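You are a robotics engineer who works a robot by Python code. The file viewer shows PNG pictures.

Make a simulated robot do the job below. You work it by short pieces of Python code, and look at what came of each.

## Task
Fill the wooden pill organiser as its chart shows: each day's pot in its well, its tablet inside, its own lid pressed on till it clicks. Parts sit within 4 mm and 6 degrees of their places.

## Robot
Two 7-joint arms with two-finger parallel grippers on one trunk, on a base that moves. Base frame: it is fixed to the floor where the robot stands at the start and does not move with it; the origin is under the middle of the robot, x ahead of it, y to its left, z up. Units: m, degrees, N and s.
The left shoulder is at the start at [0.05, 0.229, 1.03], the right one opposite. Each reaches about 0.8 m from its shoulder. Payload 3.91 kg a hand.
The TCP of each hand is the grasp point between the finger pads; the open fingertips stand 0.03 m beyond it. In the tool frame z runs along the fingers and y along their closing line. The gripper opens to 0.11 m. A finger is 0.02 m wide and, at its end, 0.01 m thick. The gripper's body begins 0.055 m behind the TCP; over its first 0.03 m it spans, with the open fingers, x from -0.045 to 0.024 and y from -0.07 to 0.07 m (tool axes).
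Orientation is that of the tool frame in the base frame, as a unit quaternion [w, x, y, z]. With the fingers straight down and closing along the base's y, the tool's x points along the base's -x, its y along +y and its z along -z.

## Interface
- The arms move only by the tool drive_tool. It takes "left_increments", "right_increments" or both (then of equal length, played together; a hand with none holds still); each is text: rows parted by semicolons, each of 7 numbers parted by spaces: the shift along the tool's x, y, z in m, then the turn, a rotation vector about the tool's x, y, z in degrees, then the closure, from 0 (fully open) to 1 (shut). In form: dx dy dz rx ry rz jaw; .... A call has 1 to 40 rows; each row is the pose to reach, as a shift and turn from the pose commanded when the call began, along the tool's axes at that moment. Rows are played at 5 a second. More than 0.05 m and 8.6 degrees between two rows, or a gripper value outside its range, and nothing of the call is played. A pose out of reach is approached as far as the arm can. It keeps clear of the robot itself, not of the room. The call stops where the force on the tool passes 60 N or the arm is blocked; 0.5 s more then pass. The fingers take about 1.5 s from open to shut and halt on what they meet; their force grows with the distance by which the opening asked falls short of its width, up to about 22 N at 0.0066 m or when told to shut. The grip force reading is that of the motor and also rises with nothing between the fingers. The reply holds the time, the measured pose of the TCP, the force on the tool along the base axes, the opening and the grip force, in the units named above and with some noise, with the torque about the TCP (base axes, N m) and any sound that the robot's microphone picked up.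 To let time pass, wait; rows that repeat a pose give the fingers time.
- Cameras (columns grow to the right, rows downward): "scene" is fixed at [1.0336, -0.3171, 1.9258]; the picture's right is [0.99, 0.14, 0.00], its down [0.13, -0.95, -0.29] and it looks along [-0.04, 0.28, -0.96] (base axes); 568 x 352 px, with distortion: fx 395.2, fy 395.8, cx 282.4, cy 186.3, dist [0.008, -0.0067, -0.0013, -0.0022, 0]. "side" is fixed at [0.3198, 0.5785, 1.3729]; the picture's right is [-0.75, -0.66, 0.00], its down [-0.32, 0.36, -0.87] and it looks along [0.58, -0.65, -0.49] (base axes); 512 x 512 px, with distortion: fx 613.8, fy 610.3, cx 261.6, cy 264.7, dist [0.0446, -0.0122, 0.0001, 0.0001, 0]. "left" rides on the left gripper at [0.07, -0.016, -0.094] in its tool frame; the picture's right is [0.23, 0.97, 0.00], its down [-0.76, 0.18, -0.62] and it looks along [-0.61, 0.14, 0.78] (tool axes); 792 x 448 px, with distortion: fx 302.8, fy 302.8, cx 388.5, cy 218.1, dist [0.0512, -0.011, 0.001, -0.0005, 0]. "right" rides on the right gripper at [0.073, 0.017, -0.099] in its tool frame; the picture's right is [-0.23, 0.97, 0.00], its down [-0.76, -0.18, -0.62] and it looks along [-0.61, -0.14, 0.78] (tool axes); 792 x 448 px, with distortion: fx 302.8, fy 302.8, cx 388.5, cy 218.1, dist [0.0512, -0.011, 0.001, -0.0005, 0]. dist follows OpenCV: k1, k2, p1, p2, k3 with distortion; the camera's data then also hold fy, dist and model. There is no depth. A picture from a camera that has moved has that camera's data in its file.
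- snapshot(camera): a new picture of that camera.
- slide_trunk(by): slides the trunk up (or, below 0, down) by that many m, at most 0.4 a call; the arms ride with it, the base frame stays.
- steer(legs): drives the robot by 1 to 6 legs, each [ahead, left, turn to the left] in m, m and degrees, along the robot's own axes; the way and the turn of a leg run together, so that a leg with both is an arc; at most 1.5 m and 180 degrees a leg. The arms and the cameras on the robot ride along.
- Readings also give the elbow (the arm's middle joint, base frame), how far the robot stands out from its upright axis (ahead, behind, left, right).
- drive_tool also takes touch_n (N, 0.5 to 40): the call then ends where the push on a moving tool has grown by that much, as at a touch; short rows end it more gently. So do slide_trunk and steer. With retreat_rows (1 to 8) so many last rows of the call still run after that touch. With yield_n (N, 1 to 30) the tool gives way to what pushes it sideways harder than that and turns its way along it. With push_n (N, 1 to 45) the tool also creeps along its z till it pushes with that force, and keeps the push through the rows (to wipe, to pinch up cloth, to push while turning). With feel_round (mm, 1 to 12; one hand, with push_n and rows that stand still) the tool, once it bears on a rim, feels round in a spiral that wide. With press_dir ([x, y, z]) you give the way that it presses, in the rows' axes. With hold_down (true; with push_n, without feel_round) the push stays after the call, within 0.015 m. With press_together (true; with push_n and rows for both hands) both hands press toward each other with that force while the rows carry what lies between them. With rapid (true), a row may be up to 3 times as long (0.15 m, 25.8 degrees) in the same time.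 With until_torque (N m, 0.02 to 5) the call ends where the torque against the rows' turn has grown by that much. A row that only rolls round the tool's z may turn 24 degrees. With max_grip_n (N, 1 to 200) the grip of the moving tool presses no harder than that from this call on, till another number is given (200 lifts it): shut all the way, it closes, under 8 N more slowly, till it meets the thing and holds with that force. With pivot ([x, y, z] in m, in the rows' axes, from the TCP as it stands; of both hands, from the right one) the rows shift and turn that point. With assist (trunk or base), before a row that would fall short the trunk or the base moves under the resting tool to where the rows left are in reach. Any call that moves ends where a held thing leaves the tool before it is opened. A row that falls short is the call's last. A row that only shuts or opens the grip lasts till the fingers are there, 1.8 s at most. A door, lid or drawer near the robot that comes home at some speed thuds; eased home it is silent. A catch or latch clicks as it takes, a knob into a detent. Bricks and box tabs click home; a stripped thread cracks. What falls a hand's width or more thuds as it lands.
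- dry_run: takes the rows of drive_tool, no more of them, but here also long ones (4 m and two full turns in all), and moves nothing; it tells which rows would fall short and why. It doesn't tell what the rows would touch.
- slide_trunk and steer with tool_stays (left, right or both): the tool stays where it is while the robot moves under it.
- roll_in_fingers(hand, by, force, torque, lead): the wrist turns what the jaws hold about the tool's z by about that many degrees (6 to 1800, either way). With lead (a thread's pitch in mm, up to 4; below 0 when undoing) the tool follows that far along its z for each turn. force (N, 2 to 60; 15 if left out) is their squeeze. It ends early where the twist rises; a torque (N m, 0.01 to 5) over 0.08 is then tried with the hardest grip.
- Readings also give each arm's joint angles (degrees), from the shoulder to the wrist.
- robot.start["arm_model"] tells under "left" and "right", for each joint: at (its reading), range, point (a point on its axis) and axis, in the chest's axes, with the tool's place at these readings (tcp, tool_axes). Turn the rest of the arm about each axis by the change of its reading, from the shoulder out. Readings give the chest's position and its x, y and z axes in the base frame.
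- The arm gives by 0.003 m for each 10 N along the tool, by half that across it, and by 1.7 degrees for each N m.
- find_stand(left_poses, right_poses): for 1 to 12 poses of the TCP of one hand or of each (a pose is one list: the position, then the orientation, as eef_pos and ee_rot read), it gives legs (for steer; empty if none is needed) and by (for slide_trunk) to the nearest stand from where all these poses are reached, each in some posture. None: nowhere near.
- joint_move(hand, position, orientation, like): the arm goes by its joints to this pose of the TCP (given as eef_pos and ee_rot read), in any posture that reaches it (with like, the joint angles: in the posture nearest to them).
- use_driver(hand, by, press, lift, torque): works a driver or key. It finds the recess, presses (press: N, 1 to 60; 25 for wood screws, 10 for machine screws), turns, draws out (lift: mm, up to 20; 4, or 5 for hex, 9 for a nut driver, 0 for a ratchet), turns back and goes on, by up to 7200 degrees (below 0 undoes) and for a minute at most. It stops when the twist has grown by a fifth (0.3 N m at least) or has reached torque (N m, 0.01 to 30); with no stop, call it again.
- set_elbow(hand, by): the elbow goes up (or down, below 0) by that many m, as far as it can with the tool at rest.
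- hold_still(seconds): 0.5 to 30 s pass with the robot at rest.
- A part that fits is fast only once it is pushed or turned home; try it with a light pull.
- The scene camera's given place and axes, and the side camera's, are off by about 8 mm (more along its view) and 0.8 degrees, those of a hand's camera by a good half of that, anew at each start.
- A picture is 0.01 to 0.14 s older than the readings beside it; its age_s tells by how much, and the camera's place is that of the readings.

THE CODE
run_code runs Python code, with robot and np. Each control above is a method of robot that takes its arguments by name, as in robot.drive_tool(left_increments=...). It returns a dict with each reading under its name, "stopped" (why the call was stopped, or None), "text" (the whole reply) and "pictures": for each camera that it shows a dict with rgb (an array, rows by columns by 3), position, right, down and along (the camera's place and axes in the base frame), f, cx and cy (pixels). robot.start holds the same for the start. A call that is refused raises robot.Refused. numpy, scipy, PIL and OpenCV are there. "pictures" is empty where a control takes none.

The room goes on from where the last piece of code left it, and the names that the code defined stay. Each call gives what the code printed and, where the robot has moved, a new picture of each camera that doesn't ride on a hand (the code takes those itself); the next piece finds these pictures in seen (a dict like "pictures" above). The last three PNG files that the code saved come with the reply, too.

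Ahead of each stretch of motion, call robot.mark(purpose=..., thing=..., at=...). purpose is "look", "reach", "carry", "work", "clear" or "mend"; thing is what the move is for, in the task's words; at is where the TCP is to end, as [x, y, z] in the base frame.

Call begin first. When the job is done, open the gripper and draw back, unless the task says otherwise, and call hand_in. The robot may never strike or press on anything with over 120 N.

Request:
begin()

```text
The code runs in /workdir/runs/start0.
time_s: 0.0
left_eef_pos: [0.4037, 0.2031, 1.0513]
left_ee_rot: [-0.001, -0.002, 1.0, 0.001]
left_contact_force: [0.0, 0.5, 0.4]
left_wrist_torque: [-0.01, -0.01, 0.0]
left_grip_width: 0.1103
left_gripper_force: 0.0
left_joint angles: [107.9, 45.4, -73.2, 102.7, -69.5, 115.2, -116.1]
left_elbow: [0.2686, 0.4347, 1.1072]
right_eef_pos: [0.3135, -0.4752, 1.0555]
right_ee_rot: [0.0, -0.001, 1.0, -0.001]
right_contact_force: [0.5, -0.1, -0.1]
right_wrist_torque: [0.0, 0.0, 0.01]
right_grip_width: 0.1098
right_gripper_force: 0.0
right_joint angles: [108.3, -9.5, 67.7, 100.9, 66.1, 110.0, 80.7]
right_elbow: [0.3406, -0.1963, 1.1353]
trunk travel left (down, up): [-0.25, 0.253]
robot x, y, heading: [0.0028, -0.0034, 0.2]
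stands out: [0.449, 0.295, 0.505, 0.545]
chest position: [-0.0004, -0.0001, 1.0295]
chest axes: [[1.0, 0.0, 0.0], [0.0, 1.0, 0.0], [0.0, 0.0, 1.0]]
at 0 s; pictures: scene, side
```

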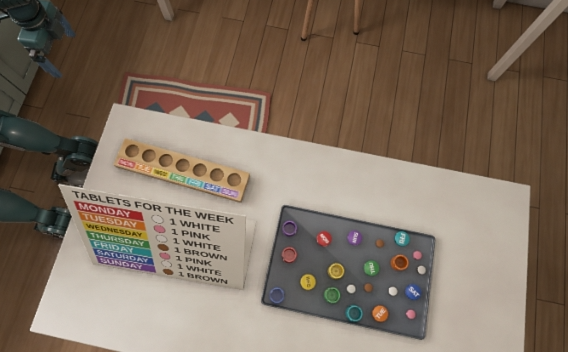

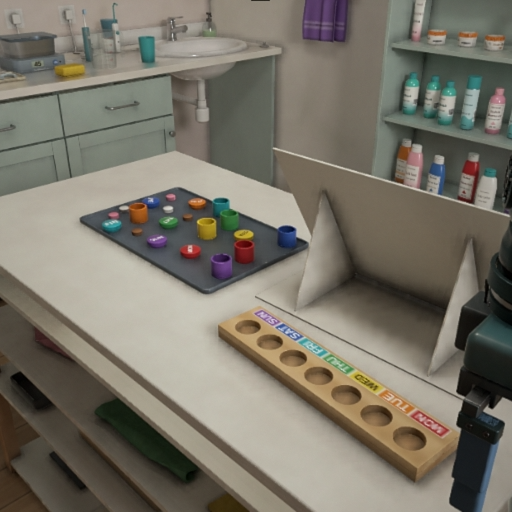

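```python
import cv2, json
from PIL import Image
print(robot.start.keys())
for k,v in robot.start.items():
    if k not in('pictures',): print(k, v)
for k,p in robot.start['pictures'].items():
    print(k,{a:(b if a!='rgb' else b.shape) for a,b in p.items()})
def save(rgb,name,s=1,crop=None):
    im=rgb
    if crop: im=im[crop[1]:crop[3],crop[0]:crop[2]]
    im=cv2.resize(np.ascontiguousarray(im),None,fx=s,fy=s,interpolation=cv2.INTER_CUBIC)
    Image.fromarray(im).save(name)
P=robot.start['pictures']
save(P['scene']['rgb'],'a.png',5,(250,190,450,350))
save(P['scene']['rgb'],'b.png',5,(40,120,270,310))
save(P['side']['rgb'],'c.png',5,(70,170,320,300))
```

```text
dict_keys(['stopped', 'text', 'time_s', 'left_eef_pos', 'left_ee_rot', 'left_contact_force', 'left_wrist_torque', 'left_grip_width', 'left_gripper_force', 'left_joint angles', 'left_elbow', 'right_eef_pos', 'right_ee_rot', 'right_contact_force', 'right_wrist_torque', 'right_grip_width', 'right_gripper_force', 'right_joint angles', 'right_elbow', 'trunk travel left (down, up)', 'robot x, y, heading', 'stands out', 'chest position', 'chest axes', 'pictures', 'arm_model'])
stopped None
text time_s: 0.0
left_eef_pos: [0.4037, 0.2031, 1.0513]
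left_ee_rot: [-0.001, -0.002, 1.0, 0.001]
left_contact_force: [0.0, 0.5, 0.4]
left_wrist_torque: [-0.01, -0.01, 0.0]
left_grip_width: 0.1103
left_gripper_force: 0.0
left_joint angles: [107.9, 45.4, -73.2, 102.7, -69.5, 115.2, -116.1]
left_elbow: [0.2686, 0.4347, 1.1072]
right_eef_pos: [0.3135, -0.4752, 1.0555]
right_ee_rot: [0.0, -0.001, 1.0, -0.001]
right_contact_force: [0.5, -0.1, -0.1]
right_wrist_torque: [0.0, 0.0, 0.01]
right_grip_width: 0.1098
right_gripper_force: 0.0
right_joint angles: [108.3, -9.5, 67.7, 100.9, 66.1, 110.0, 80.7]
right_elbow: [0.3406, -0.1963, 1.1353]
trunk travel left (down, up): [-0.25, 0.253]
robot x, y, heading: [0.0028, -0.0034, 0.2]
stands out: [0.449, 0.295, 0.505, 0.545]
chest position: [-0.0004, -0.0001, 1.0295]
chest axes: [[1.0, 0.0, 0.0], [0.0, 1.0, 0.0], [0.0, 0.0, 1.0]]
time_s 0.0
left_eef_pos [0.4037, 0.2031, 1.0513]
left_ee_rot [-0.001, -0.002, 1.0, 0.001]
left_contact_force [0.0, 0.5, 0.4]
left_wrist_torque [-0.01, -0.01, 0.0]
left_grip_width 0.1103
left_gripper_force 0.0
left_joint angles [107.9, 45.4, -73.2, 102.7, -69.5, 115.2, -116.1]
left_elbow [0.2686, 0.4347, 1.1072]
right_eef_pos [0.3135, -0.4752, 1.0555]
right_ee_rot [0.0, -0.001, 1.0, -0.001]
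right_contact_force [0.5, -0.1, -0.1]
right_wrist_torque [0.0, 0.0, 0.01]
right_grip_width 0.1098
right_gripper_force 0.0
right_joint angles [108.3, -9.5, 67.7, 100.9, 66.1, 110.0, 80.7]
right_elbow [0.3406, -0.1963, 1.1353]
trunk travel left (down, up) [-0.25, 0.253]
robot x, y, heading [0.0028, -0.0034, 0.2]
stands out [0.449, 0.295, 0.505, 0.545]
chest position [-0.0004, -0.0001, 1.0295]
chest axes [[1.0, 0.0, 0.0], [0.0, 1.0, 0.0], [0.0, 0.0, 1.0]]
arm_model {'left': {'at': [107.9, 45.37, -73.2, 102.7, -69.5, 115.16, -116.07], 'range': [[-66.0, 170.0], [-23.0, 147.0], [-147.0, 147.0], [2.0, 144.0], [-164.0, 164.0], [-115.0, 115.0], [-172.0, 172.0]], 'point': [[0.05, 0.1646, 0.0], [0.05, 0.229, 0.0], [0.1122, 0.2952, 0.0201], [0.2684, 0.4362, 0.0766], [0.3222, 0.3691, 0.1238], [0.4036, 0.2033, 0.2105], [0.4036, 0.2033, 0.1555]], 'axis': [[0.0, -1.0, 0.0], [-0.3074, 0.0, 0.9516], [-0.6685, -0.7117, -0.216], [0.49, -0.203, -0.8477], [-0.3988, 0.8125, -0.4251], [0.8977, 0.4407, 0.0003], [-0.0002, -0.0001, 1.0]], 'slides': [False, False, False, False, False, False, False], 'tcp': [0.4036, 0.2034, 0.0205], 'tool_axes': [[-1.0, -0.0013, -0.0002], [-0.0013, 1.0, 0.0001], [0.0002, 0.0001, -1.0]]}, 'right': {'at': [108.3, -9.54, 67.65, 100.86, 66.08, 109.99, 80.68], 'range': [[-66.0, 170.0], [-23.0, 147.0], [-147.0, 147.0], [2.0, 144.0], [-164.0, 164.0], [-115.0, 115.0], [-172.0, 172.0]], 'point': [[0.05, -0.1646, 0.0], [0.05, -0.229, 0.0], [0.1371, -0.2136, 0.0288], [0.3408, -0.1959, 0.1042], [0.3448, -0.285, 0.1448], [0.3141, -0.4741, 0.2149], [0.3141, -0.4742, 0.1599]], 'axis': [[0.0, -1.0, 0.0], [0.314, 0.0, -0.9494], [0.9363, 0.1657, 0.3097], [0.3502, -0.375, -0.8583], [-0.1507, -0.927, 0.3435], [0.9871, -0.1603, 0.0005], [0.0002, -0.0018, -1.0]], 'slides': [False, False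, False, False, False, False, False], 'tcp': [0.3141, -0.4745, 0.0249], 'tool_axes': [[-1.0, -0.0017, -0.0002], [-0.0017, 1.0, -0.0018], [0.0002, -0.0018, -1.0]]}}
scene {'position': array([ 1.0336, -0.3171,  1.9258]), 'right': array([0.9907, 0.1363, 0.    ]), 'down': array([ 0.1306, -0.9495, -0.2853]), 'along': array([-0.0389,  0.2827, -0.9584]), 'f': 395.2, 'cx': 282.4, 'cy': 186.3, 'fy': 395.8, 'dist': array([ 0.008 , -0.0067, -0.0013, -0.0022,  0.    ]), 'model': 'radial', 'age_s': 0.113, 'rgb': (352, 568, 3)}
right {'position': array([ 0.2416, -0.457 ,  1.1521]), 'right': array([ 0.2273,  0.9738, -0.0014]), 'down': array([ 0.7613, -0.1768,  0.6239]), 'along': array([ 0.6073, -0.1429, -0.7815]), 'f': 302.8, 'cx': 388.5, 'cy': 218.1, 'fy': 302.8, 'dist': array([ 0.0512, -0.011 ,  0.001 , -0.0005,  0.    ]), 'model': 'radial', 'age_s': 0.12, 'rgb': (448, 792, 3)}
left {'position': array([0.3328, 0.1873, 1.1447]), 'right': array([-2.289e-01,  9.734e-01, -7.000e-04]), 'down': array([0.7608, 0.1793, 0.6237]), 'along': array([ 0.6072,  0.1422, -0.7817]), 'f': 302.8, 'cx': 388.5, 'cy': 218.1, 'fy': 302.8, 'dist': array([ 0.0512, -0.011 ,  0.001 , -0.0005,  0.    ]), 'model': 'radial', 'age_s': 0.104, 'rgb': (448, 792, 3)}
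side {'position': array([0.3198, 0.5785, 1.3729]), 'right': array([-0.7492, -0.6624,  0.    ]), 'down': array([-0.3219,  0.364 , -0.874 ]), 'along': array([ 0.5789, -0.6548, -0.4859]), 'f': 613.8, 'cx': 261.6, 'cy': 264.7, 'fy': 610.3, 'dist': array([ 0.0446, -0.0122,  0.0001,  0.0001,  0.    ]), 'model': 'radial', 'age_s': 0.099, 'rgb': (512, 512, 3)}
at 0 s; pictures: a.png, b.png, c.png
```

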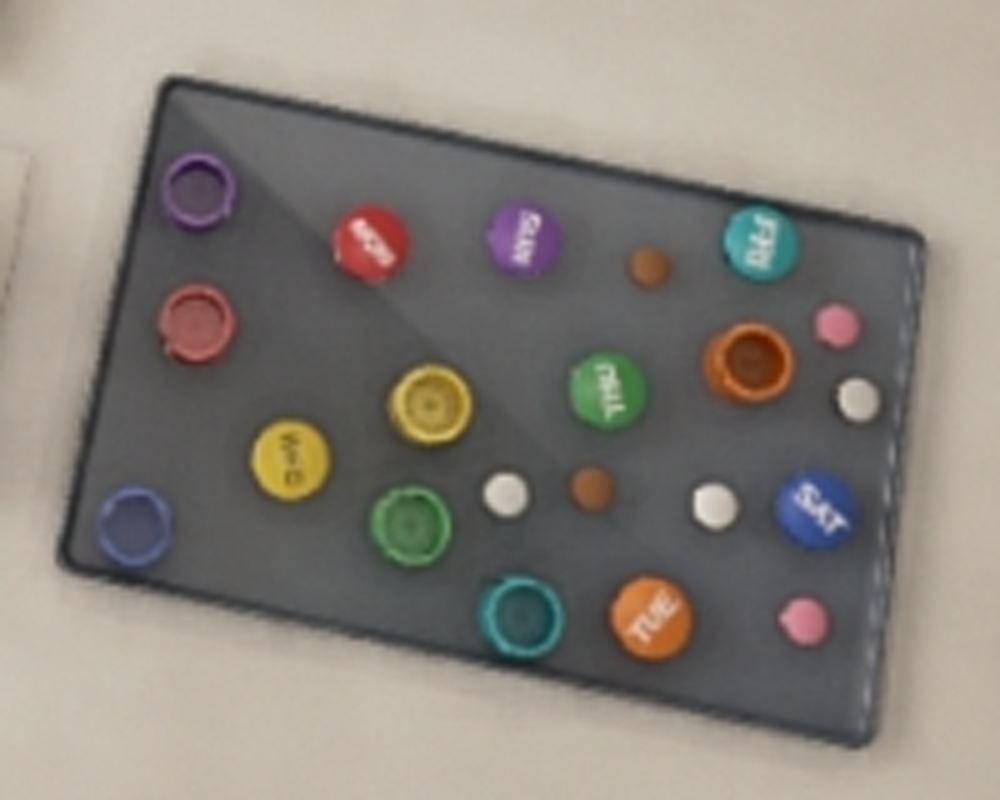

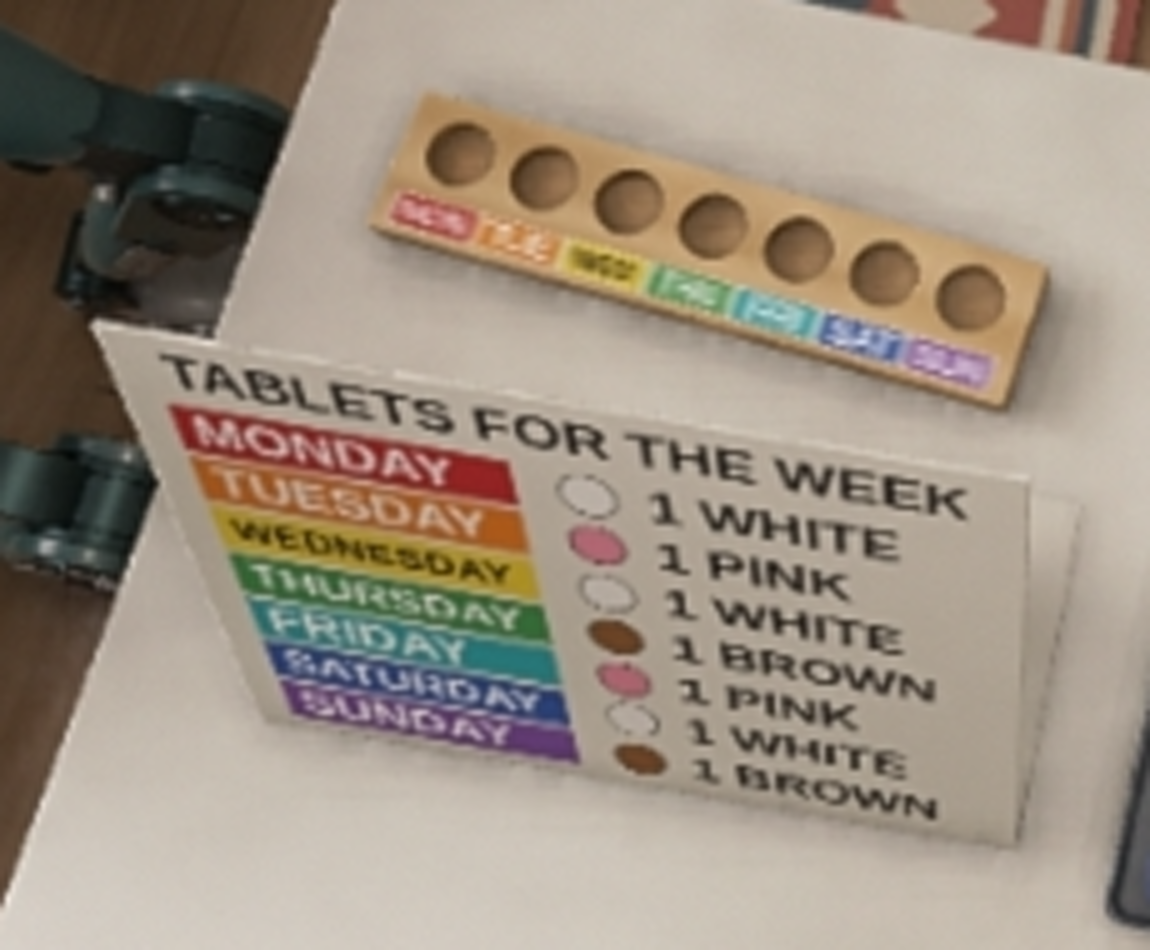

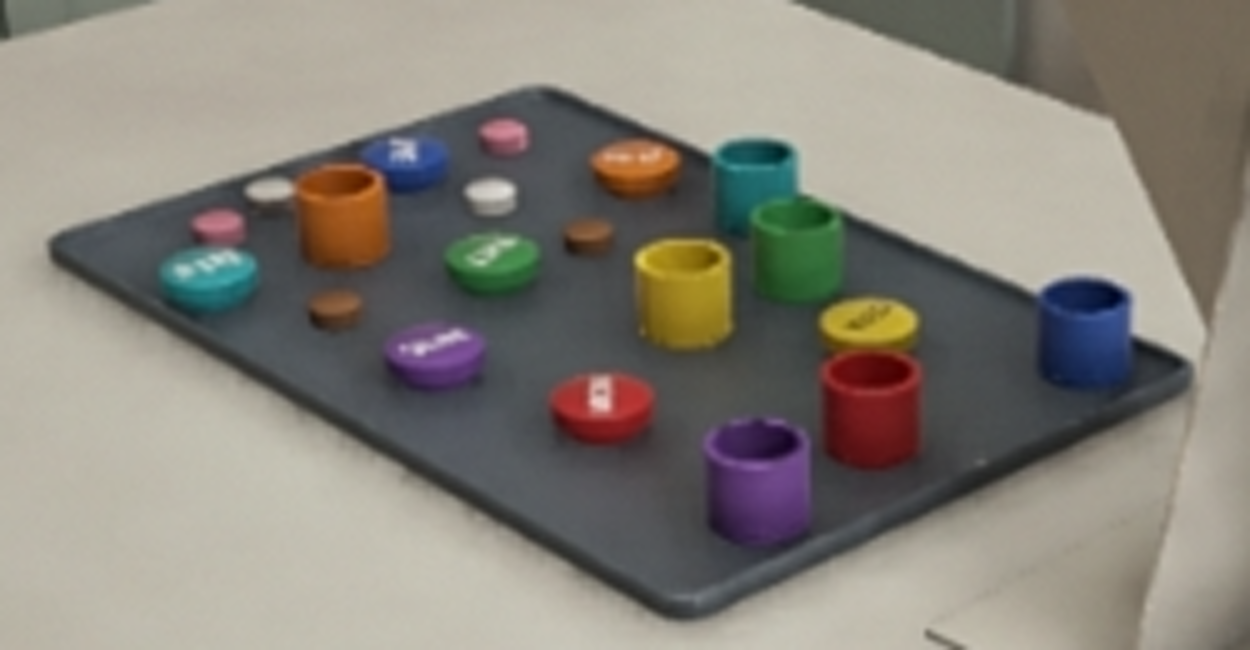

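```python
def Kof(p): return np.array([[p['f'],0,p['cx']],[0,p.get('fy',p['f']),p['cy']],[0,0,1.]])
def Rof(p):
    R=np.array([p['right'],p['down'],p['along']]).T
    u,s,vt=np.linalg.svd(R); return u@vt
def ray(p,uv):
    n=cv2.undistortPoints(np.array(uv,float).reshape(-1,1,2),Kof(p),np.array(p['dist'],float)).reshape(-1,2)[0]
    d=Rof(p)@np.array([n[0],n[1],1]); return np.array(p['position'],float),d/np.linalg.norm(d)
def onz(p,uv,z):
    o,d=ray(p,uv); return o+d*(z-o[2])/d[2]
def proj(p,X):
    X=np.array(X,float).reshape(-1,3); c=(X-p['position'])@Rof(p)
    uv,_=cv2.projectPoints(c,np.zeros(3),np.zeros(3),Kof(p),np.array(p['dist'],float)); return uv.reshape(-1,2)
def tri(obs):
    A=np.zeros((3,3));b=np.zeros(3);rs=[]
    for p,uv in obs:
        o,d=ray(p,uv);M=np.eye(3)-np.outer(d,d);A+=M;b+=M@o;rs.append((o,d,M))
    X=np.linalg.solve(A,b); return X,[np.linalg.norm(M@(X-o)) for o,d,M in rs]
np.set_printoptions(precision=4,suppress=True,linewidth=160)
sc=lambda u,v:(250+(u+.5)/5-.5,190+(v+.5)/5-.5)
sd=lambda u,v:(70+(u+.5)/5-.5,170+(v+.5)/5-.5)
items={'potSUN':((199,190),(757,440)),'potMON':((197,323),(872,369)),'potSAT':((135,526),(1085,295)),'potWED':((431,403),(684,257)),'potTHU':((411,526),(797,214)),'potFRI':((521,617),(755,154)),'potTUE':((752,362),(340,182)),
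'lidMON':((371,243),(603,398)),'lidSUN':((524,239),(436,347)),'lidFRI':((762,243),(208,270)),'lidTHU':((608,390),(492,254)),'lidWED':((290,459),(869,318)),'lidSAT':((817,510),(404,155)),'lidTUE':((652,618),(636,160)),
'b1':((649,267),(336,304)),'b2':((592,488),(589,232)),'w1':((506,494),None),'w2':((715,506),(491,190)),'w3':((858,399),(270,188)),'p1':((837,325),(218,222)),'p2':((804,621),(504,130))}
for k,(a,b) in items.items():
    if b: print(k,*tri([(P['scene'],sc(*a)),(P['side'],sd(*b))]))
sb=lambda u,v:(40+(u+.5)/5-.5,120+(v+.5)/5-.5)
for a,b in zip([(460,153),(544,177),(629,201),(714,225),(799,249),(885,273),(971,297)],[(409,438),(376,415),(346,395),(318,376),(293,358),(270,342),(248,327)]):
    print('well',*tri([(P['scene'],sb(*a)),(P['side'],b)]))
print('chart top', tri([(P['scene'],sb(1030,474)),(P['side'],(274,149))]))
print('table', tri([(P['scene'],(529,185)),(P['side'],(0,192))]))
save(P['left']['rgb'],'a.png',1.5);save(P['right']['rgb'],'b.png',1.5);save(P['side']['rgb'],'c.png',2.5)
```

```text
potSUN [ 1.0264 -0.1116  0.84  ] [np.float64(0.001736861274186176), np.float64(0.0017368612741862207)]
potMON [ 1.0355 -0.1839  0.8384] [np.float64(0.002379105786401572), np.float64(0.0023791057864012855)]
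potSAT [ 1.0183 -0.2933  0.8361] [np.float64(0.003863243345015014), np.float64(0.0038632433450149274)]
potWED [ 1.1662 -0.2095  0.8365] [np.float64(0.0016452127362356487), np.float64(0.0016452127362357315)]
potTHU [ 1.1629 -0.2741  0.8352] [np.float64(0.002573384427166688), np.float64(0.002573384427166887)]
potFRI [ 1.2255 -0.3121  0.8331] [np.float64(0.0027904146413893285), np.float64(0.0027904146413892904)]
potTUE [ 1.3366 -0.1649  0.8356] [np.float64(8.755485711672415e-05), np.float64(8.755485711683731e-05)]
lidMON [ 1.1258 -0.1246  0.8178] [np.float64(0.0010366979920333672), np.float64(0.0010366979920333303)]
lidSUN [ 1.2106 -0.111   0.8171] [np.float64(0.0003081801793288936), np.float64(0.00030818017932868593)]
lidFRI [ 1.3433 -0.0959  0.8157] [np.float64(0.0011793084300549454), np.float64(0.0011793084300548108)]
lidTHU [ 1.2645 -0.1877  0.8152] [np.float64(0.000737018687789489), np.float64(0.0007370186877896765)]
lidWED [ 1.096  -0.2472  0.8173] [np.float64(0.0027768236300985366), np.float64(0.002776823630098669)]
lidSAT [ 1.3826 -0.2363  0.8125] [np.float64(0.00045653914177020804), np.float64(0.0004565391417703941)]
lidTUE [ 1.2978 -0.304   0.8124] [np.float64(0.0012556440438971671), np.float64(0.0012556440438971923)]
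b1 [ 1.2826 -0.1165  0.8114] [np.float64(0.00011496220768229175), np.float64(0.00011496220768245068)]
b2 [ 1.2613 -0.2407  0.8085] [np.float64(0.001016894762962106), np.float64(0.0010168947629622255)]
w2 [ 1.3283 -0.2415  0.809 ] [np.float64(0.00048144323143667274), np.float64(0.00048144323143672907)]
w3 [ 1.4026 -0.1741  0.8106] [np.float64(0.00036683473292625193), np.float64(0.0003668347329264363)]
p1 [ 1.389  -0.1351  0.811 ] [np.float64(0.0006608316806217677), np.float64(0.0006608316806217844)]
p2 [ 1.38   -0.2947  0.8075] [np.float64(0.0007654644479575296), np.float64(0.0007654644479578146)]
well [0.5409 0.0557 0.8382] [np.float64(0.006248563574514572), np.float64(0.00624856357451459)]
well [0.5918 0.0479 0.8372] [np.float64(0.005533325867976958), np.float64(0.005533325867977046)]
well [0.6426 0.0405 0.835 ] [np.float64(0.00466488028802035), np.float64(0.004664880288020387)]
well [0.6941 0.033  0.8338] [np.float64(0.004235236726670929), np.float64(0.0042352367266710374)]
well [0.7452 0.025  0.8335] [np.float64(0.003397602249267788), np.float64(0.0033976022492678225)]
well [0.7964 0.0172 0.8323] [np.float64(0.0023677647262402256), np.float64(0.002367764726240244)]
well [0.8479 0.0096 0.8314] [np.float64(0.001987358740989748), np.float64(0.0019873587409898075)]
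chart top (array([ 0.9264, -0.1379,  1.0615]), [np.float64(0.00047484972246930325), np.float64(0.00047484972246904065)])
table (array([1.6218, 0.0421, 0.8802]), [np.float64(0.05265737039551032), np.float64(0.052657370395510134)])
at 0 s; pictures: a.png, b.png, c.png
```

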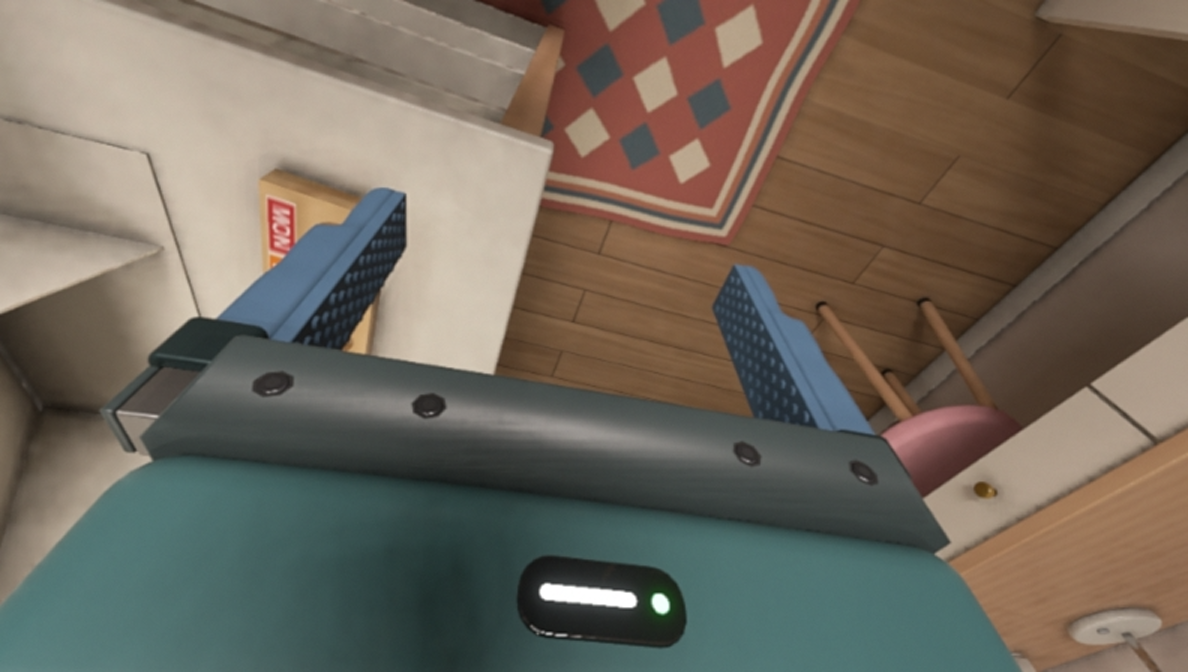

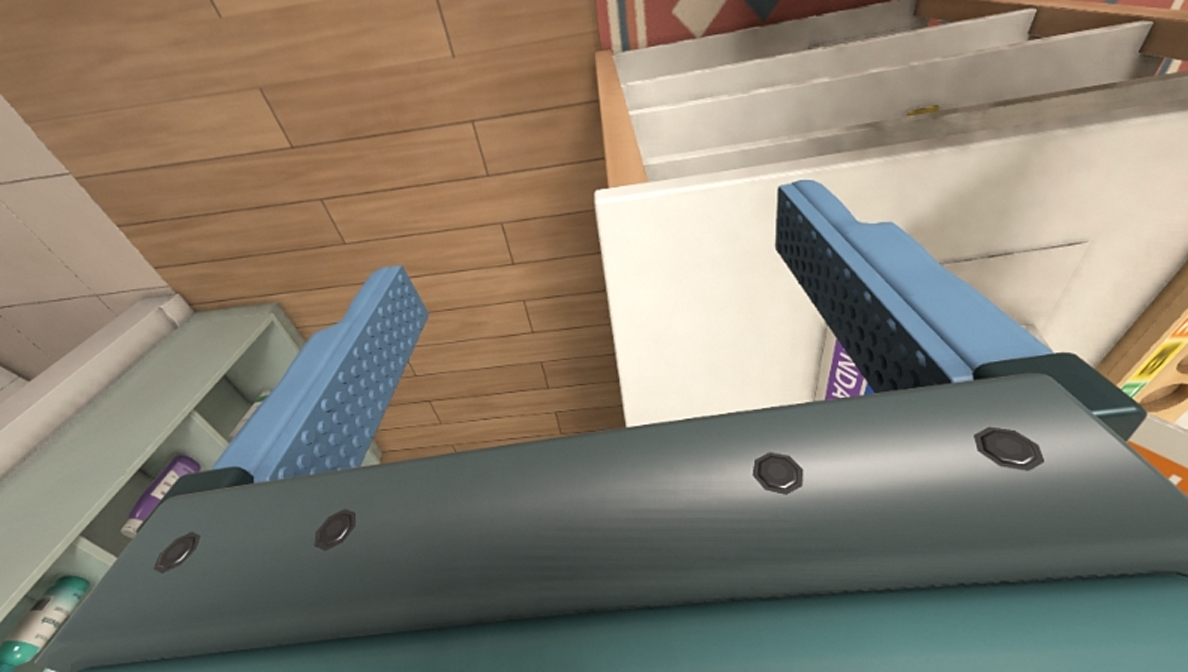

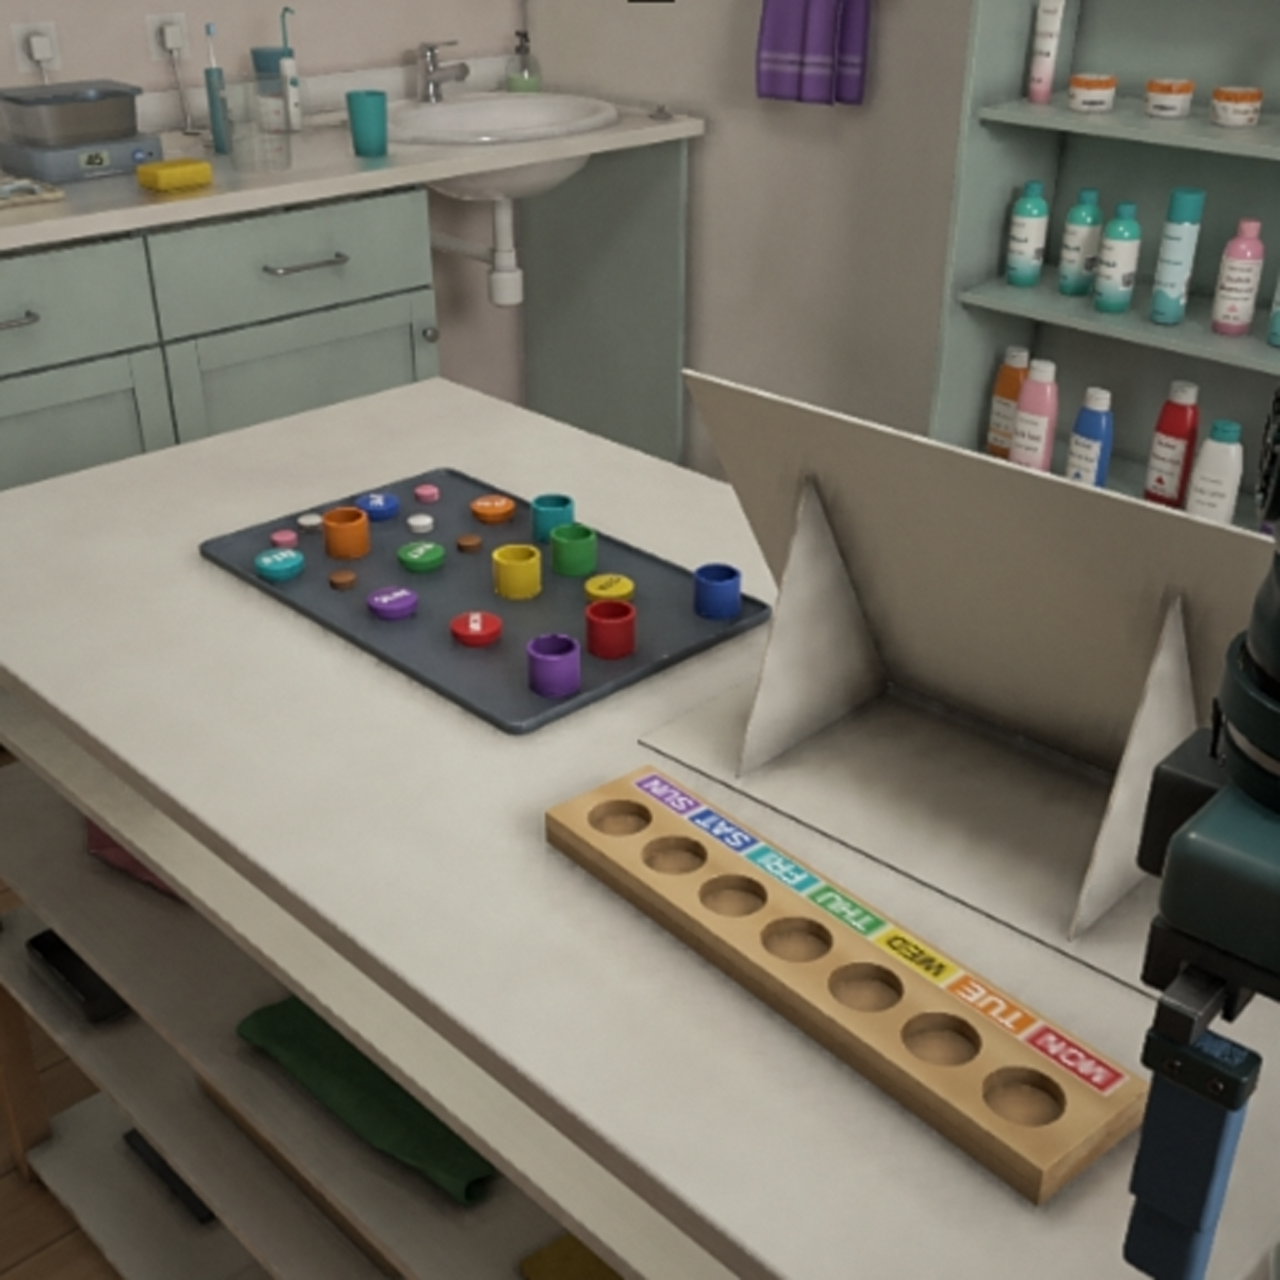

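```python
S=P['scene']
for z in (0.80,0.81):
    print(z,[onz(S,uv,z) for uv in [(114,103),(529,185),(30,331),(525,350),(150,351)]])
print('far corner side',onz(P['side'],(175,151),0.80), onz(P['side'],(0,267),0.80), onz(P['side'],(305,511),0.80))
print('left cam corner',onz(P['left'],(552/1.5,145/1.5),0.80),onz(P['left'],(497/1.5,372/1.5),0.80))
print('right cam corner',onz(P['right'],(596/1.5,192/1.5),0.80),onz(P['right'],(624/1.5,425/1.5),0.80))
print('corner tri',tri([(S,(114,103)),(P['left'],(552/1.5,145/1.5))]),tri([(S,(30,331)),(P['right'],(596/1.5,192/1.5))]))
print('floor things',[onz(S,uv,0) for uv in [(305,39),(357,33),(168,19),(492,80),(498,7),(124,74),(272,92),(0,115),(25,75)]])
print('chart', onz(S,sb(1020,840),0.805),onz(S,sb(270,720),0.805),onz(S,sb(95,322),1.0615),onz(S,sb(1083,500),0.805))
print('tray',[onz(S,sc(*uv),0.805) for uv in [(165,75),(928,230),(872,748),(55,570)]])
from scipy.spatial.transform import Rotation as Rot
def q2R(q): return Rot.from_quat([q[1],q[2],q[3],q[0]]).as_matrix()
def R2q(R):
    q=Rot.from_matrix(R).as_quat(); return [float(q[3]),float(q[0]),float(q[1]),float(q[2])]
R0=np.diag([-1.,1,-1])
def Rz(a): return Rot.from_euler('z',a,degrees=True).as_matrix()
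for nm,ps in {'all':[[1.03,-.11,.83],[1.38,-.29,.83],[.54,.056,.84],[.85,.01,.84]],'tray':[[1.02,-.29,.83],[1.03,-.11,.83],[1.38,-.29,.83],[1.39,-.1,.83]],'wells':[[.54,.056,.84],[.85,.01,.84]],'one':[[1.38,-.29,.83]]}.items():
  for yaw in (-90,90,180):
    for h in ('left','right'):
        try:
            r=robot.find_stand(**{h+'_poses':[p+R2q(Rz(yaw)@R0) for p in ps]}); print(nm,yaw,h,r['text'] if r else r)
        except Exception as e: print(nm,e)
save(S['rgb'],'a.png',2.5)
```

```text
0.8 [array([0.4244, 0.2136, 0.8   ]), array([1.7156, 0.1185, 0.8   ]), array([ 0.3765, -0.4762,  0.8   ]), array([ 1.6876, -0.3457,  0.8   ]), array([ 0.7041, -0.4816,  0.8   ])]
0.81 [array([0.4299, 0.2089, 0.81  ]), array([1.7096, 0.1146, 0.81  ]), array([ 0.3823, -0.4748,  0.81  ]), array([ 1.6817, -0.3454,  0.81  ]), array([ 0.7071, -0.4802,  0.81  ])]
far corner side [ 1.6379 -0.5359  0.8   ] [1.3676 0.1414 0.8   ] [0.5921 0.1979 0.8   ]
left cam corner [0.4397 0.1891 0.8   ] [0.6799 0.1761 0.8   ]
right cam corner [ 0.383  -0.4796  0.8   ] [ 0.6718 -0.5074  0.8   ]
corner tri (array([0.4355, 0.1951, 0.8255]), [np.float64(0.006997259659988897), np.float64(0.006997259659989048)]) (array([ 0.3802, -0.4773,  0.8063]), [np.float64(0.001948042667011595), np.float64(0.0019480426670116604)])
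floor things [array([0.9646, 1.1357, 0.    ]), array([1.2556, 1.2165, 0.    ]), array([0.1632, 1.1596, 0.    ]), array([2.0208, 1.0138, 0.    ]), array([2.0622, 1.508 , 0.    ]), array([0.001 , 0.7718, 0.    ]), array([0.8263, 0.7749, 0.    ]), array([-0.5892,  0.4371,  0.    ]), array([-0.5347,  0.6896,  0.    ])]
chart [ 0.9222 -0.2885  0.805 ] [ 0.498 -0.281  0.805] [ 0.4939 -0.1265  1.0615] [ 0.9269 -0.0961  0.805 ]
tray [array([ 0.9963, -0.0416,  0.805 ]), array([ 1.4408, -0.0726,  0.805 ]), array([ 1.419 , -0.3547,  0.805 ]), array([ 0.9749, -0.3238,  0.805 ])]
all -90 left legs: None
by: None
all -90 right legs: None
by: None
all 90 left legs: None
by: None
all 90 right legs: None
by: None
all 180 left legs: None
by: None
all 180 right legs: None
by: None
tray -90 left legs: [[1.125, -0.825, 0.0]]
by: 0.0
tray -90 right legs: [[1.125, 0.45, 0.0]]
by: 0.0
tray 90 left legs: [[1.125, -0.825, 0.0]]
by: 0.0
tray 90 right legs: [[1.125, 0.45, 0.0]]
by: 0.0
tray 180 left legs: [[1.125, -0.825, 0.0]]
by: 0.0
tray 180 right legs: [[1.125, 0.45, 0.0]]
by: 0.0
wells -90 left legs: [[0.075, 0.0, 0.0], [0.0, 0.0, -60.0]]
by: 0.0
wells -90 right legs: [[0.45, 0.525, 0.0]]
by: 0.0
wells 90 left legs: [[0.075, 0.0, 0.0], [0.0, 0.0, -60.0]]
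by: 0.0
wells 90 right legs: [[0.45, 0.525, 0.0]]
by: 0.0
wells 180 left legs: [[0.075, 0.0, 0.0], [0.0, 0.0, -60.0]]
by: 0.0
wells 180 right legs: [[0.45, 0.525, 0.0]]
by: 0.0
one -90 left legs: [[0.975, -0.825, 0.0]]
by: 0.0
one -90 right legs: [[1.2, 0.45, 0.0]]
by: 0.0
one 90 left legs: [[0.975, -0.825, 0.0]]
by: 0.0
one 90 right legs: [[1.2, 0.45, 0.0]]
by: 0.0
one 180 left legs: [[0.975, -0.825, 0.0]]
by: 0.0
one 180 right legs: [[1.2, 0.45, 0.0]]
by: 0.0
at 0 s; pictures: scene, side, a.png
```

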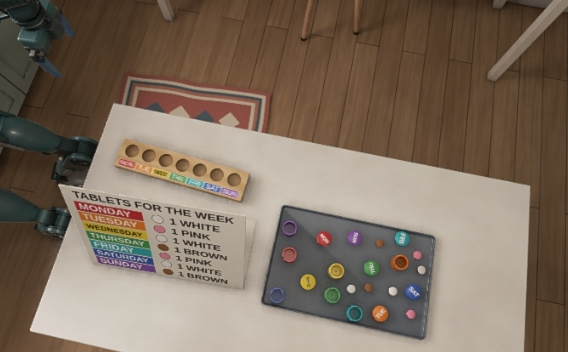

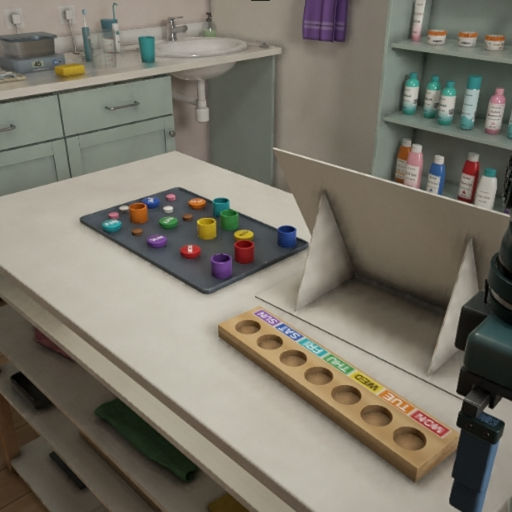

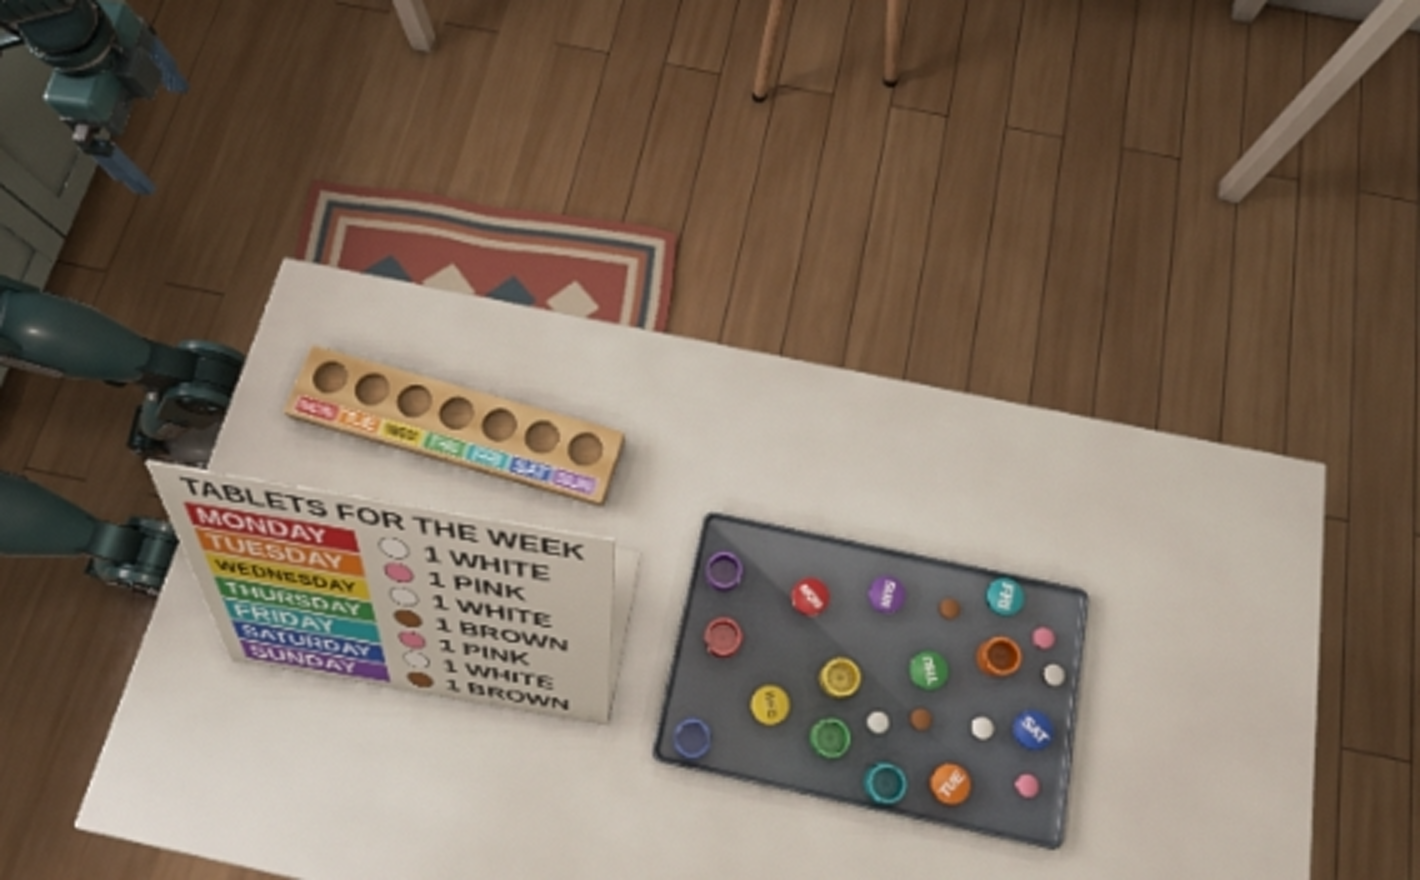

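```python
from scipy.optimize import least_squares
AM=robot.start['arm_model']
def fk(h,q):
    m=AM[h];R=np.eye(3);t=np.zeros(3);pts=[]
    for i in range(7):
        a=np.array(m['axis'][i]);a=a/np.linalg.norm(a);p=np.array(m['point'][i])
        pts.append(R@p+t)
        Ri=Rot.from_rotvec(a*np.radians(q[i]-m['at'][i])).as_matrix()
        t=R@(p-Ri@p)+t;R=R@Ri
    return R@np.array(m['tcp'])+t,R@np.array(m['tool_axes']).T,np.array(pts)
for e in (2,20,30,45,60):
    q=[0,0,0,e,0,0,0];p,R,pts=fk('left',q);print(e,p,np.linalg.norm(pts[5]-pts[1]),pts[3],pts[5])
print(fk('left',[0,0,0,0,0,0,0]))
print('lamp',onz(P['left'],(1115/1.5,628/1.5),0.75),'desk front',onz(P['left'],(950/1.5,575/1.5),0.75),onz(P['left'],(1188/1.5,410/1.5),0.75),'stool',onz(P['left'],(960/1.5,410/1.5),0.45))
print('table under: leg', onz(P['right'],(603/1.5,52/1.5),0.0), onz(P['left'],(553/1.5,28/1.5),0.0))
print('shelves right cam',[onz(P['right'],(u/1.5,v/1.5),z) for (u,v,z) in [(628,85,0.25),(632,110,0.25),(645,165,0.5)]])
for nm,ps in {'a':[[1.38,-.295,.835],[.54,.056,.86]],'b':[[1.38,-.295,.835],[.59,.048,.86]],'c':[[1.38,-.295,.835],[.64,.04,.86]],'d':[[1.3,-.30,.835],[.54,.056,.86]],'e':[[1.38,-.295,.835],[.7,.03,.86]],'f':[[1.1,-.38,.835]],'g':[[1.1,-.36,.835],[.7,.03,.86]]}.items():
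    for h in ('left','right'):
        r=robot.find_stand(**{h+'_poses':[p+R2q(R0) for p in ps]}); print(nm,h,r['legs'],r['by'])
save(S['rgb'],'a.png',7,(0,0,140,250))
```

```text
2 [ 0.0671  0.2291 -0.8005] 0.6106872271932992 [ 0.07   0.229 -0.31 ] [ 0.0605  0.229  -0.6106]
20 [ 0.2188  0.2291 -0.7774] 0.6077462864895572 [ 0.07   0.229 -0.31 ] [ 0.1539  0.229  -0.5988]
30 [ 0.2977  0.2291 -0.7444] 0.599628131208128 [ 0.07   0.229 -0.31 ] [ 0.2027  0.229  -0.5798]
45 [ 0.4024  0.2291 -0.6707] 0.5789255478091984 [ 0.07   0.229 -0.31 ] [ 0.2681  0.229  -0.5363]
60 [ 0.4844  0.2291 -0.5723] 0.5483206345531996 [ 0.07   0.229 -0.31 ] [ 0.3199  0.229  -0.4773]
(array([ 0.05  ,  0.2291, -0.8001]), array([[-1.    ,  0.0001,  0.0001],
       [ 0.0001,  1.    ,  0.0002],
       [-0.0001,  0.0002, -1.    ]]), array([[ 0.05  ,  0.1646,  0.    ],
       [ 0.05  ,  0.229 ,  0.    ],
       [ 0.05  ,  0.229 , -0.093 ],
       [ 0.07  ,  0.229 , -0.31  ],
       [ 0.05  ,  0.229 , -0.406 ],
       [ 0.05  ,  0.229 , -0.6101],
       [ 0.05  ,  0.229 , -0.6651]]))
lamp [1.1688 1.5351 0.75  ] desk front [1.0521 1.0521 0.75  ] [0.5946 1.0084 0.75  ] stool [0.9083 1.1792 0.45  ]
table under: leg [ 0.4044 -0.4515  0.    ] [0.4579 0.1523 0.    ]
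shelves right cam [array([ 0.4274, -0.4195,  0.25  ]), array([ 0.4689, -0.419 ,  0.25  ]), array([ 0.4809, -0.4228,  0.5   ])]
a left None None
a right None None
b left None None
b right [[1.125, 0.45, 0.0], [0.0, 0.0, -15.0]] 0.0
c left None None
c right [[1.125, 0.45, 0.0], [0.0, 0.0, -15.0]] 0.0
d left None None
d right [[1.05, 0.45, 0.0], [0.0, 0.0, -15.0]] 0.0
e left None None
e right [[1.125, 0.45, 0.0]] 0.0
f left [[0.675, -0.825, 0.0]] 0.0
f right [[0.6, -0.825, 0.0], [0.0, 0.0, 90.0]] 0.0
g left None None
g right [[1.05, 0.45, 0.0], [0.0, 0.0, -15.0]] 0.0
at 0 s; pictures: scene, side, a.png
```

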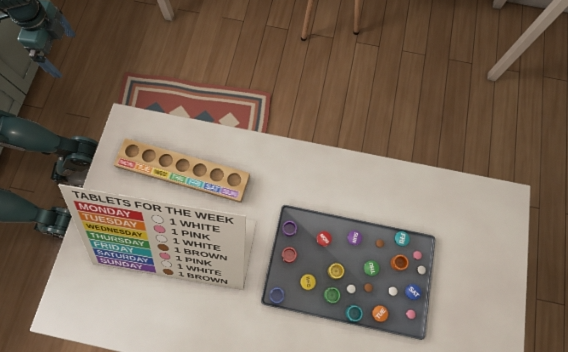

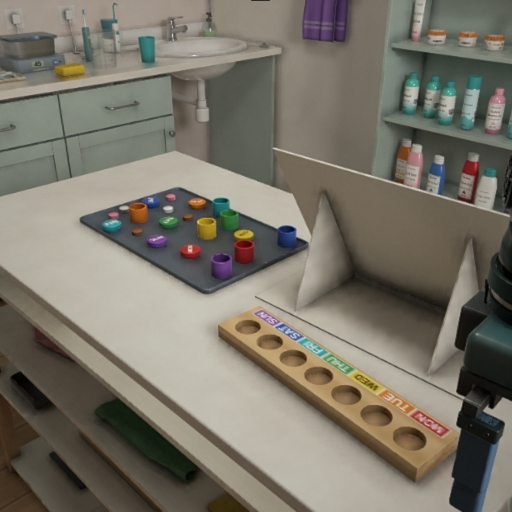

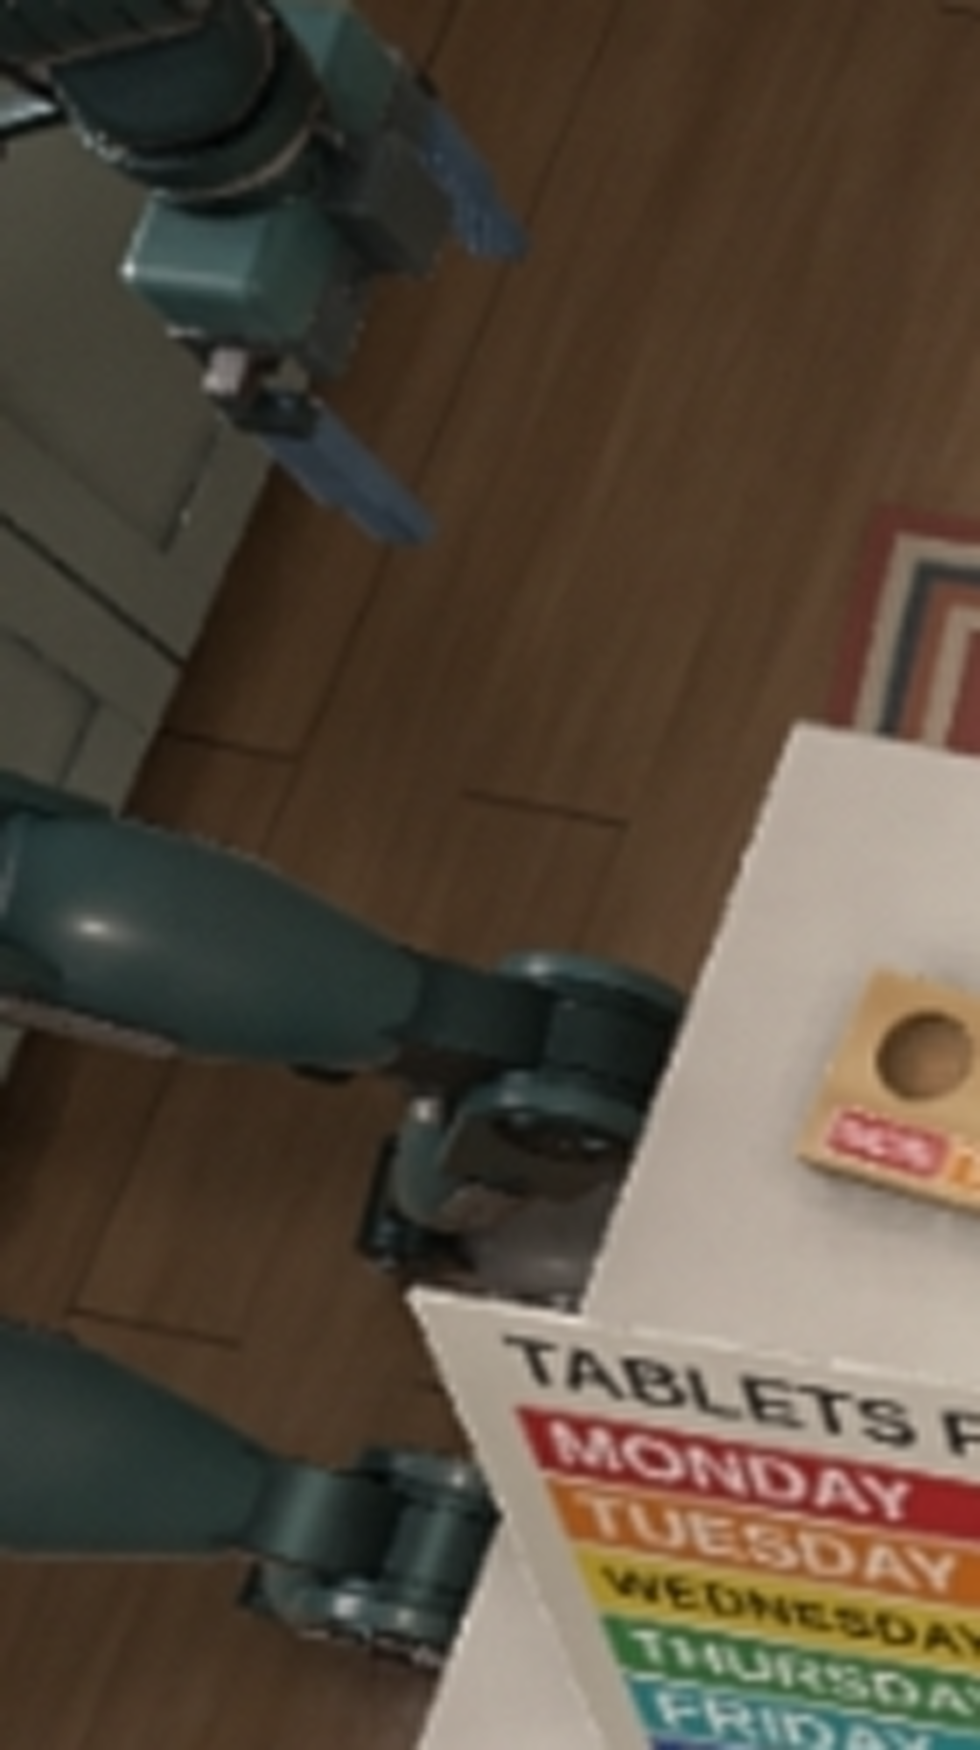

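```python
for z in (0.1,0.2,0.3,0.4,0.5):
    print(z,[onz(S,(u/7,v/7),z) for u,v in [(600,1020),(430,1540),(580,955),(380,1655),(20,930),(20,1440),(370,1250)]])
r=robot.dry_run(left_increments="0 0 0.2 0 0 0 0; -0.1 0.2 0.2 0 0 30 0")
print(r)
r=robot.dry_run(right_increments="0.1 -0.2 0.2 0 0 0 0; 0.6 -0.1 0.2 0 0 60 0;0.75 -0.05 0.2 0 0 60 0")
print(r)
print([m for m in dir(robot) if not m.startswith('_')])
```

```text
0.1 [array([-0.0325,  0.2955,  0.1   ]), array([-0.0416, -0.0831,  0.1   ]), array([-0.0602,  0.3419,  0.1   ]), array([-0.0515, -0.1624,  0.1   ]), array([-0.4582,  0.3055,  0.1   ]), array([-0.3339, -0.0543,  0.1   ]), array([-0.1417,  0.1083,  0.1   ])]
0.2 [array([0.0259, 0.262 , 0.2   ]), array([ 0.0173, -0.0959,  0.2   ]), array([-0.0003,  0.3058,  0.2   ]), array([ 0.0079, -0.1709,  0.2   ]), array([-0.3765,  0.2714,  0.2   ]), array([-0.259 , -0.0687,  0.2   ]), array([-0.0773,  0.085 ,  0.2   ])]
0.3 [array([0.0843, 0.2284, 0.3   ]), array([ 0.0761, -0.1087,  0.3   ]), array([0.0596, 0.2697, 0.3   ]), array([ 0.0674, -0.1794,  0.3   ]), array([-0.2948,  0.2373,  0.3   ]), array([-0.1841, -0.0831,  0.3   ]), array([-0.013 ,  0.0617,  0.3   ])]
0.4 [array([0.1426, 0.1949, 0.4   ]), array([ 0.135 , -0.1215,  0.4   ]), array([0.1195, 0.2336, 0.4   ]), array([ 0.1268, -0.1878,  0.4   ]), array([-0.2131,  0.2032,  0.4   ]), array([-0.1092, -0.0975,  0.4   ]), array([0.0514, 0.0384, 0.4   ])]
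0.5 [array([0.201 , 0.1613, 0.5   ]), array([ 0.1939, -0.1343,  0.5   ]), array([0.1795, 0.1975, 0.5   ]), array([ 0.1862, -0.1963,  0.5   ]), array([-0.1314,  0.1691,  0.5   ]), array([-0.0343, -0.1119,  0.5   ]), array([0.1158, 0.0151, 0.5   ])]
{'stopped': None, 'text': 'left hand would fall short: row 2 (row 2: joint 7 at its end (1 is at the shoulder); short by 0.049 m and 7.0 degrees; another posture of the arm reaches the last pose; with assist the robot looks for a place from which the rows are in reach)', 'left hand would fall short': 'row 2 (row 2: joint 7 at its end (1 is at the shoulder); short by 0.049 m and 7.0 degrees; another posture of the arm reaches the last pose; with assist the robot looks for a place from which the rows are in reach)', 'pictures': {}}
{'stopped': None, 'text': 'every row is in reach', 'every row is in reach': '', 'pictures': {}}
['Refused', 'start']
at 0 s; pictures: scene, side
```

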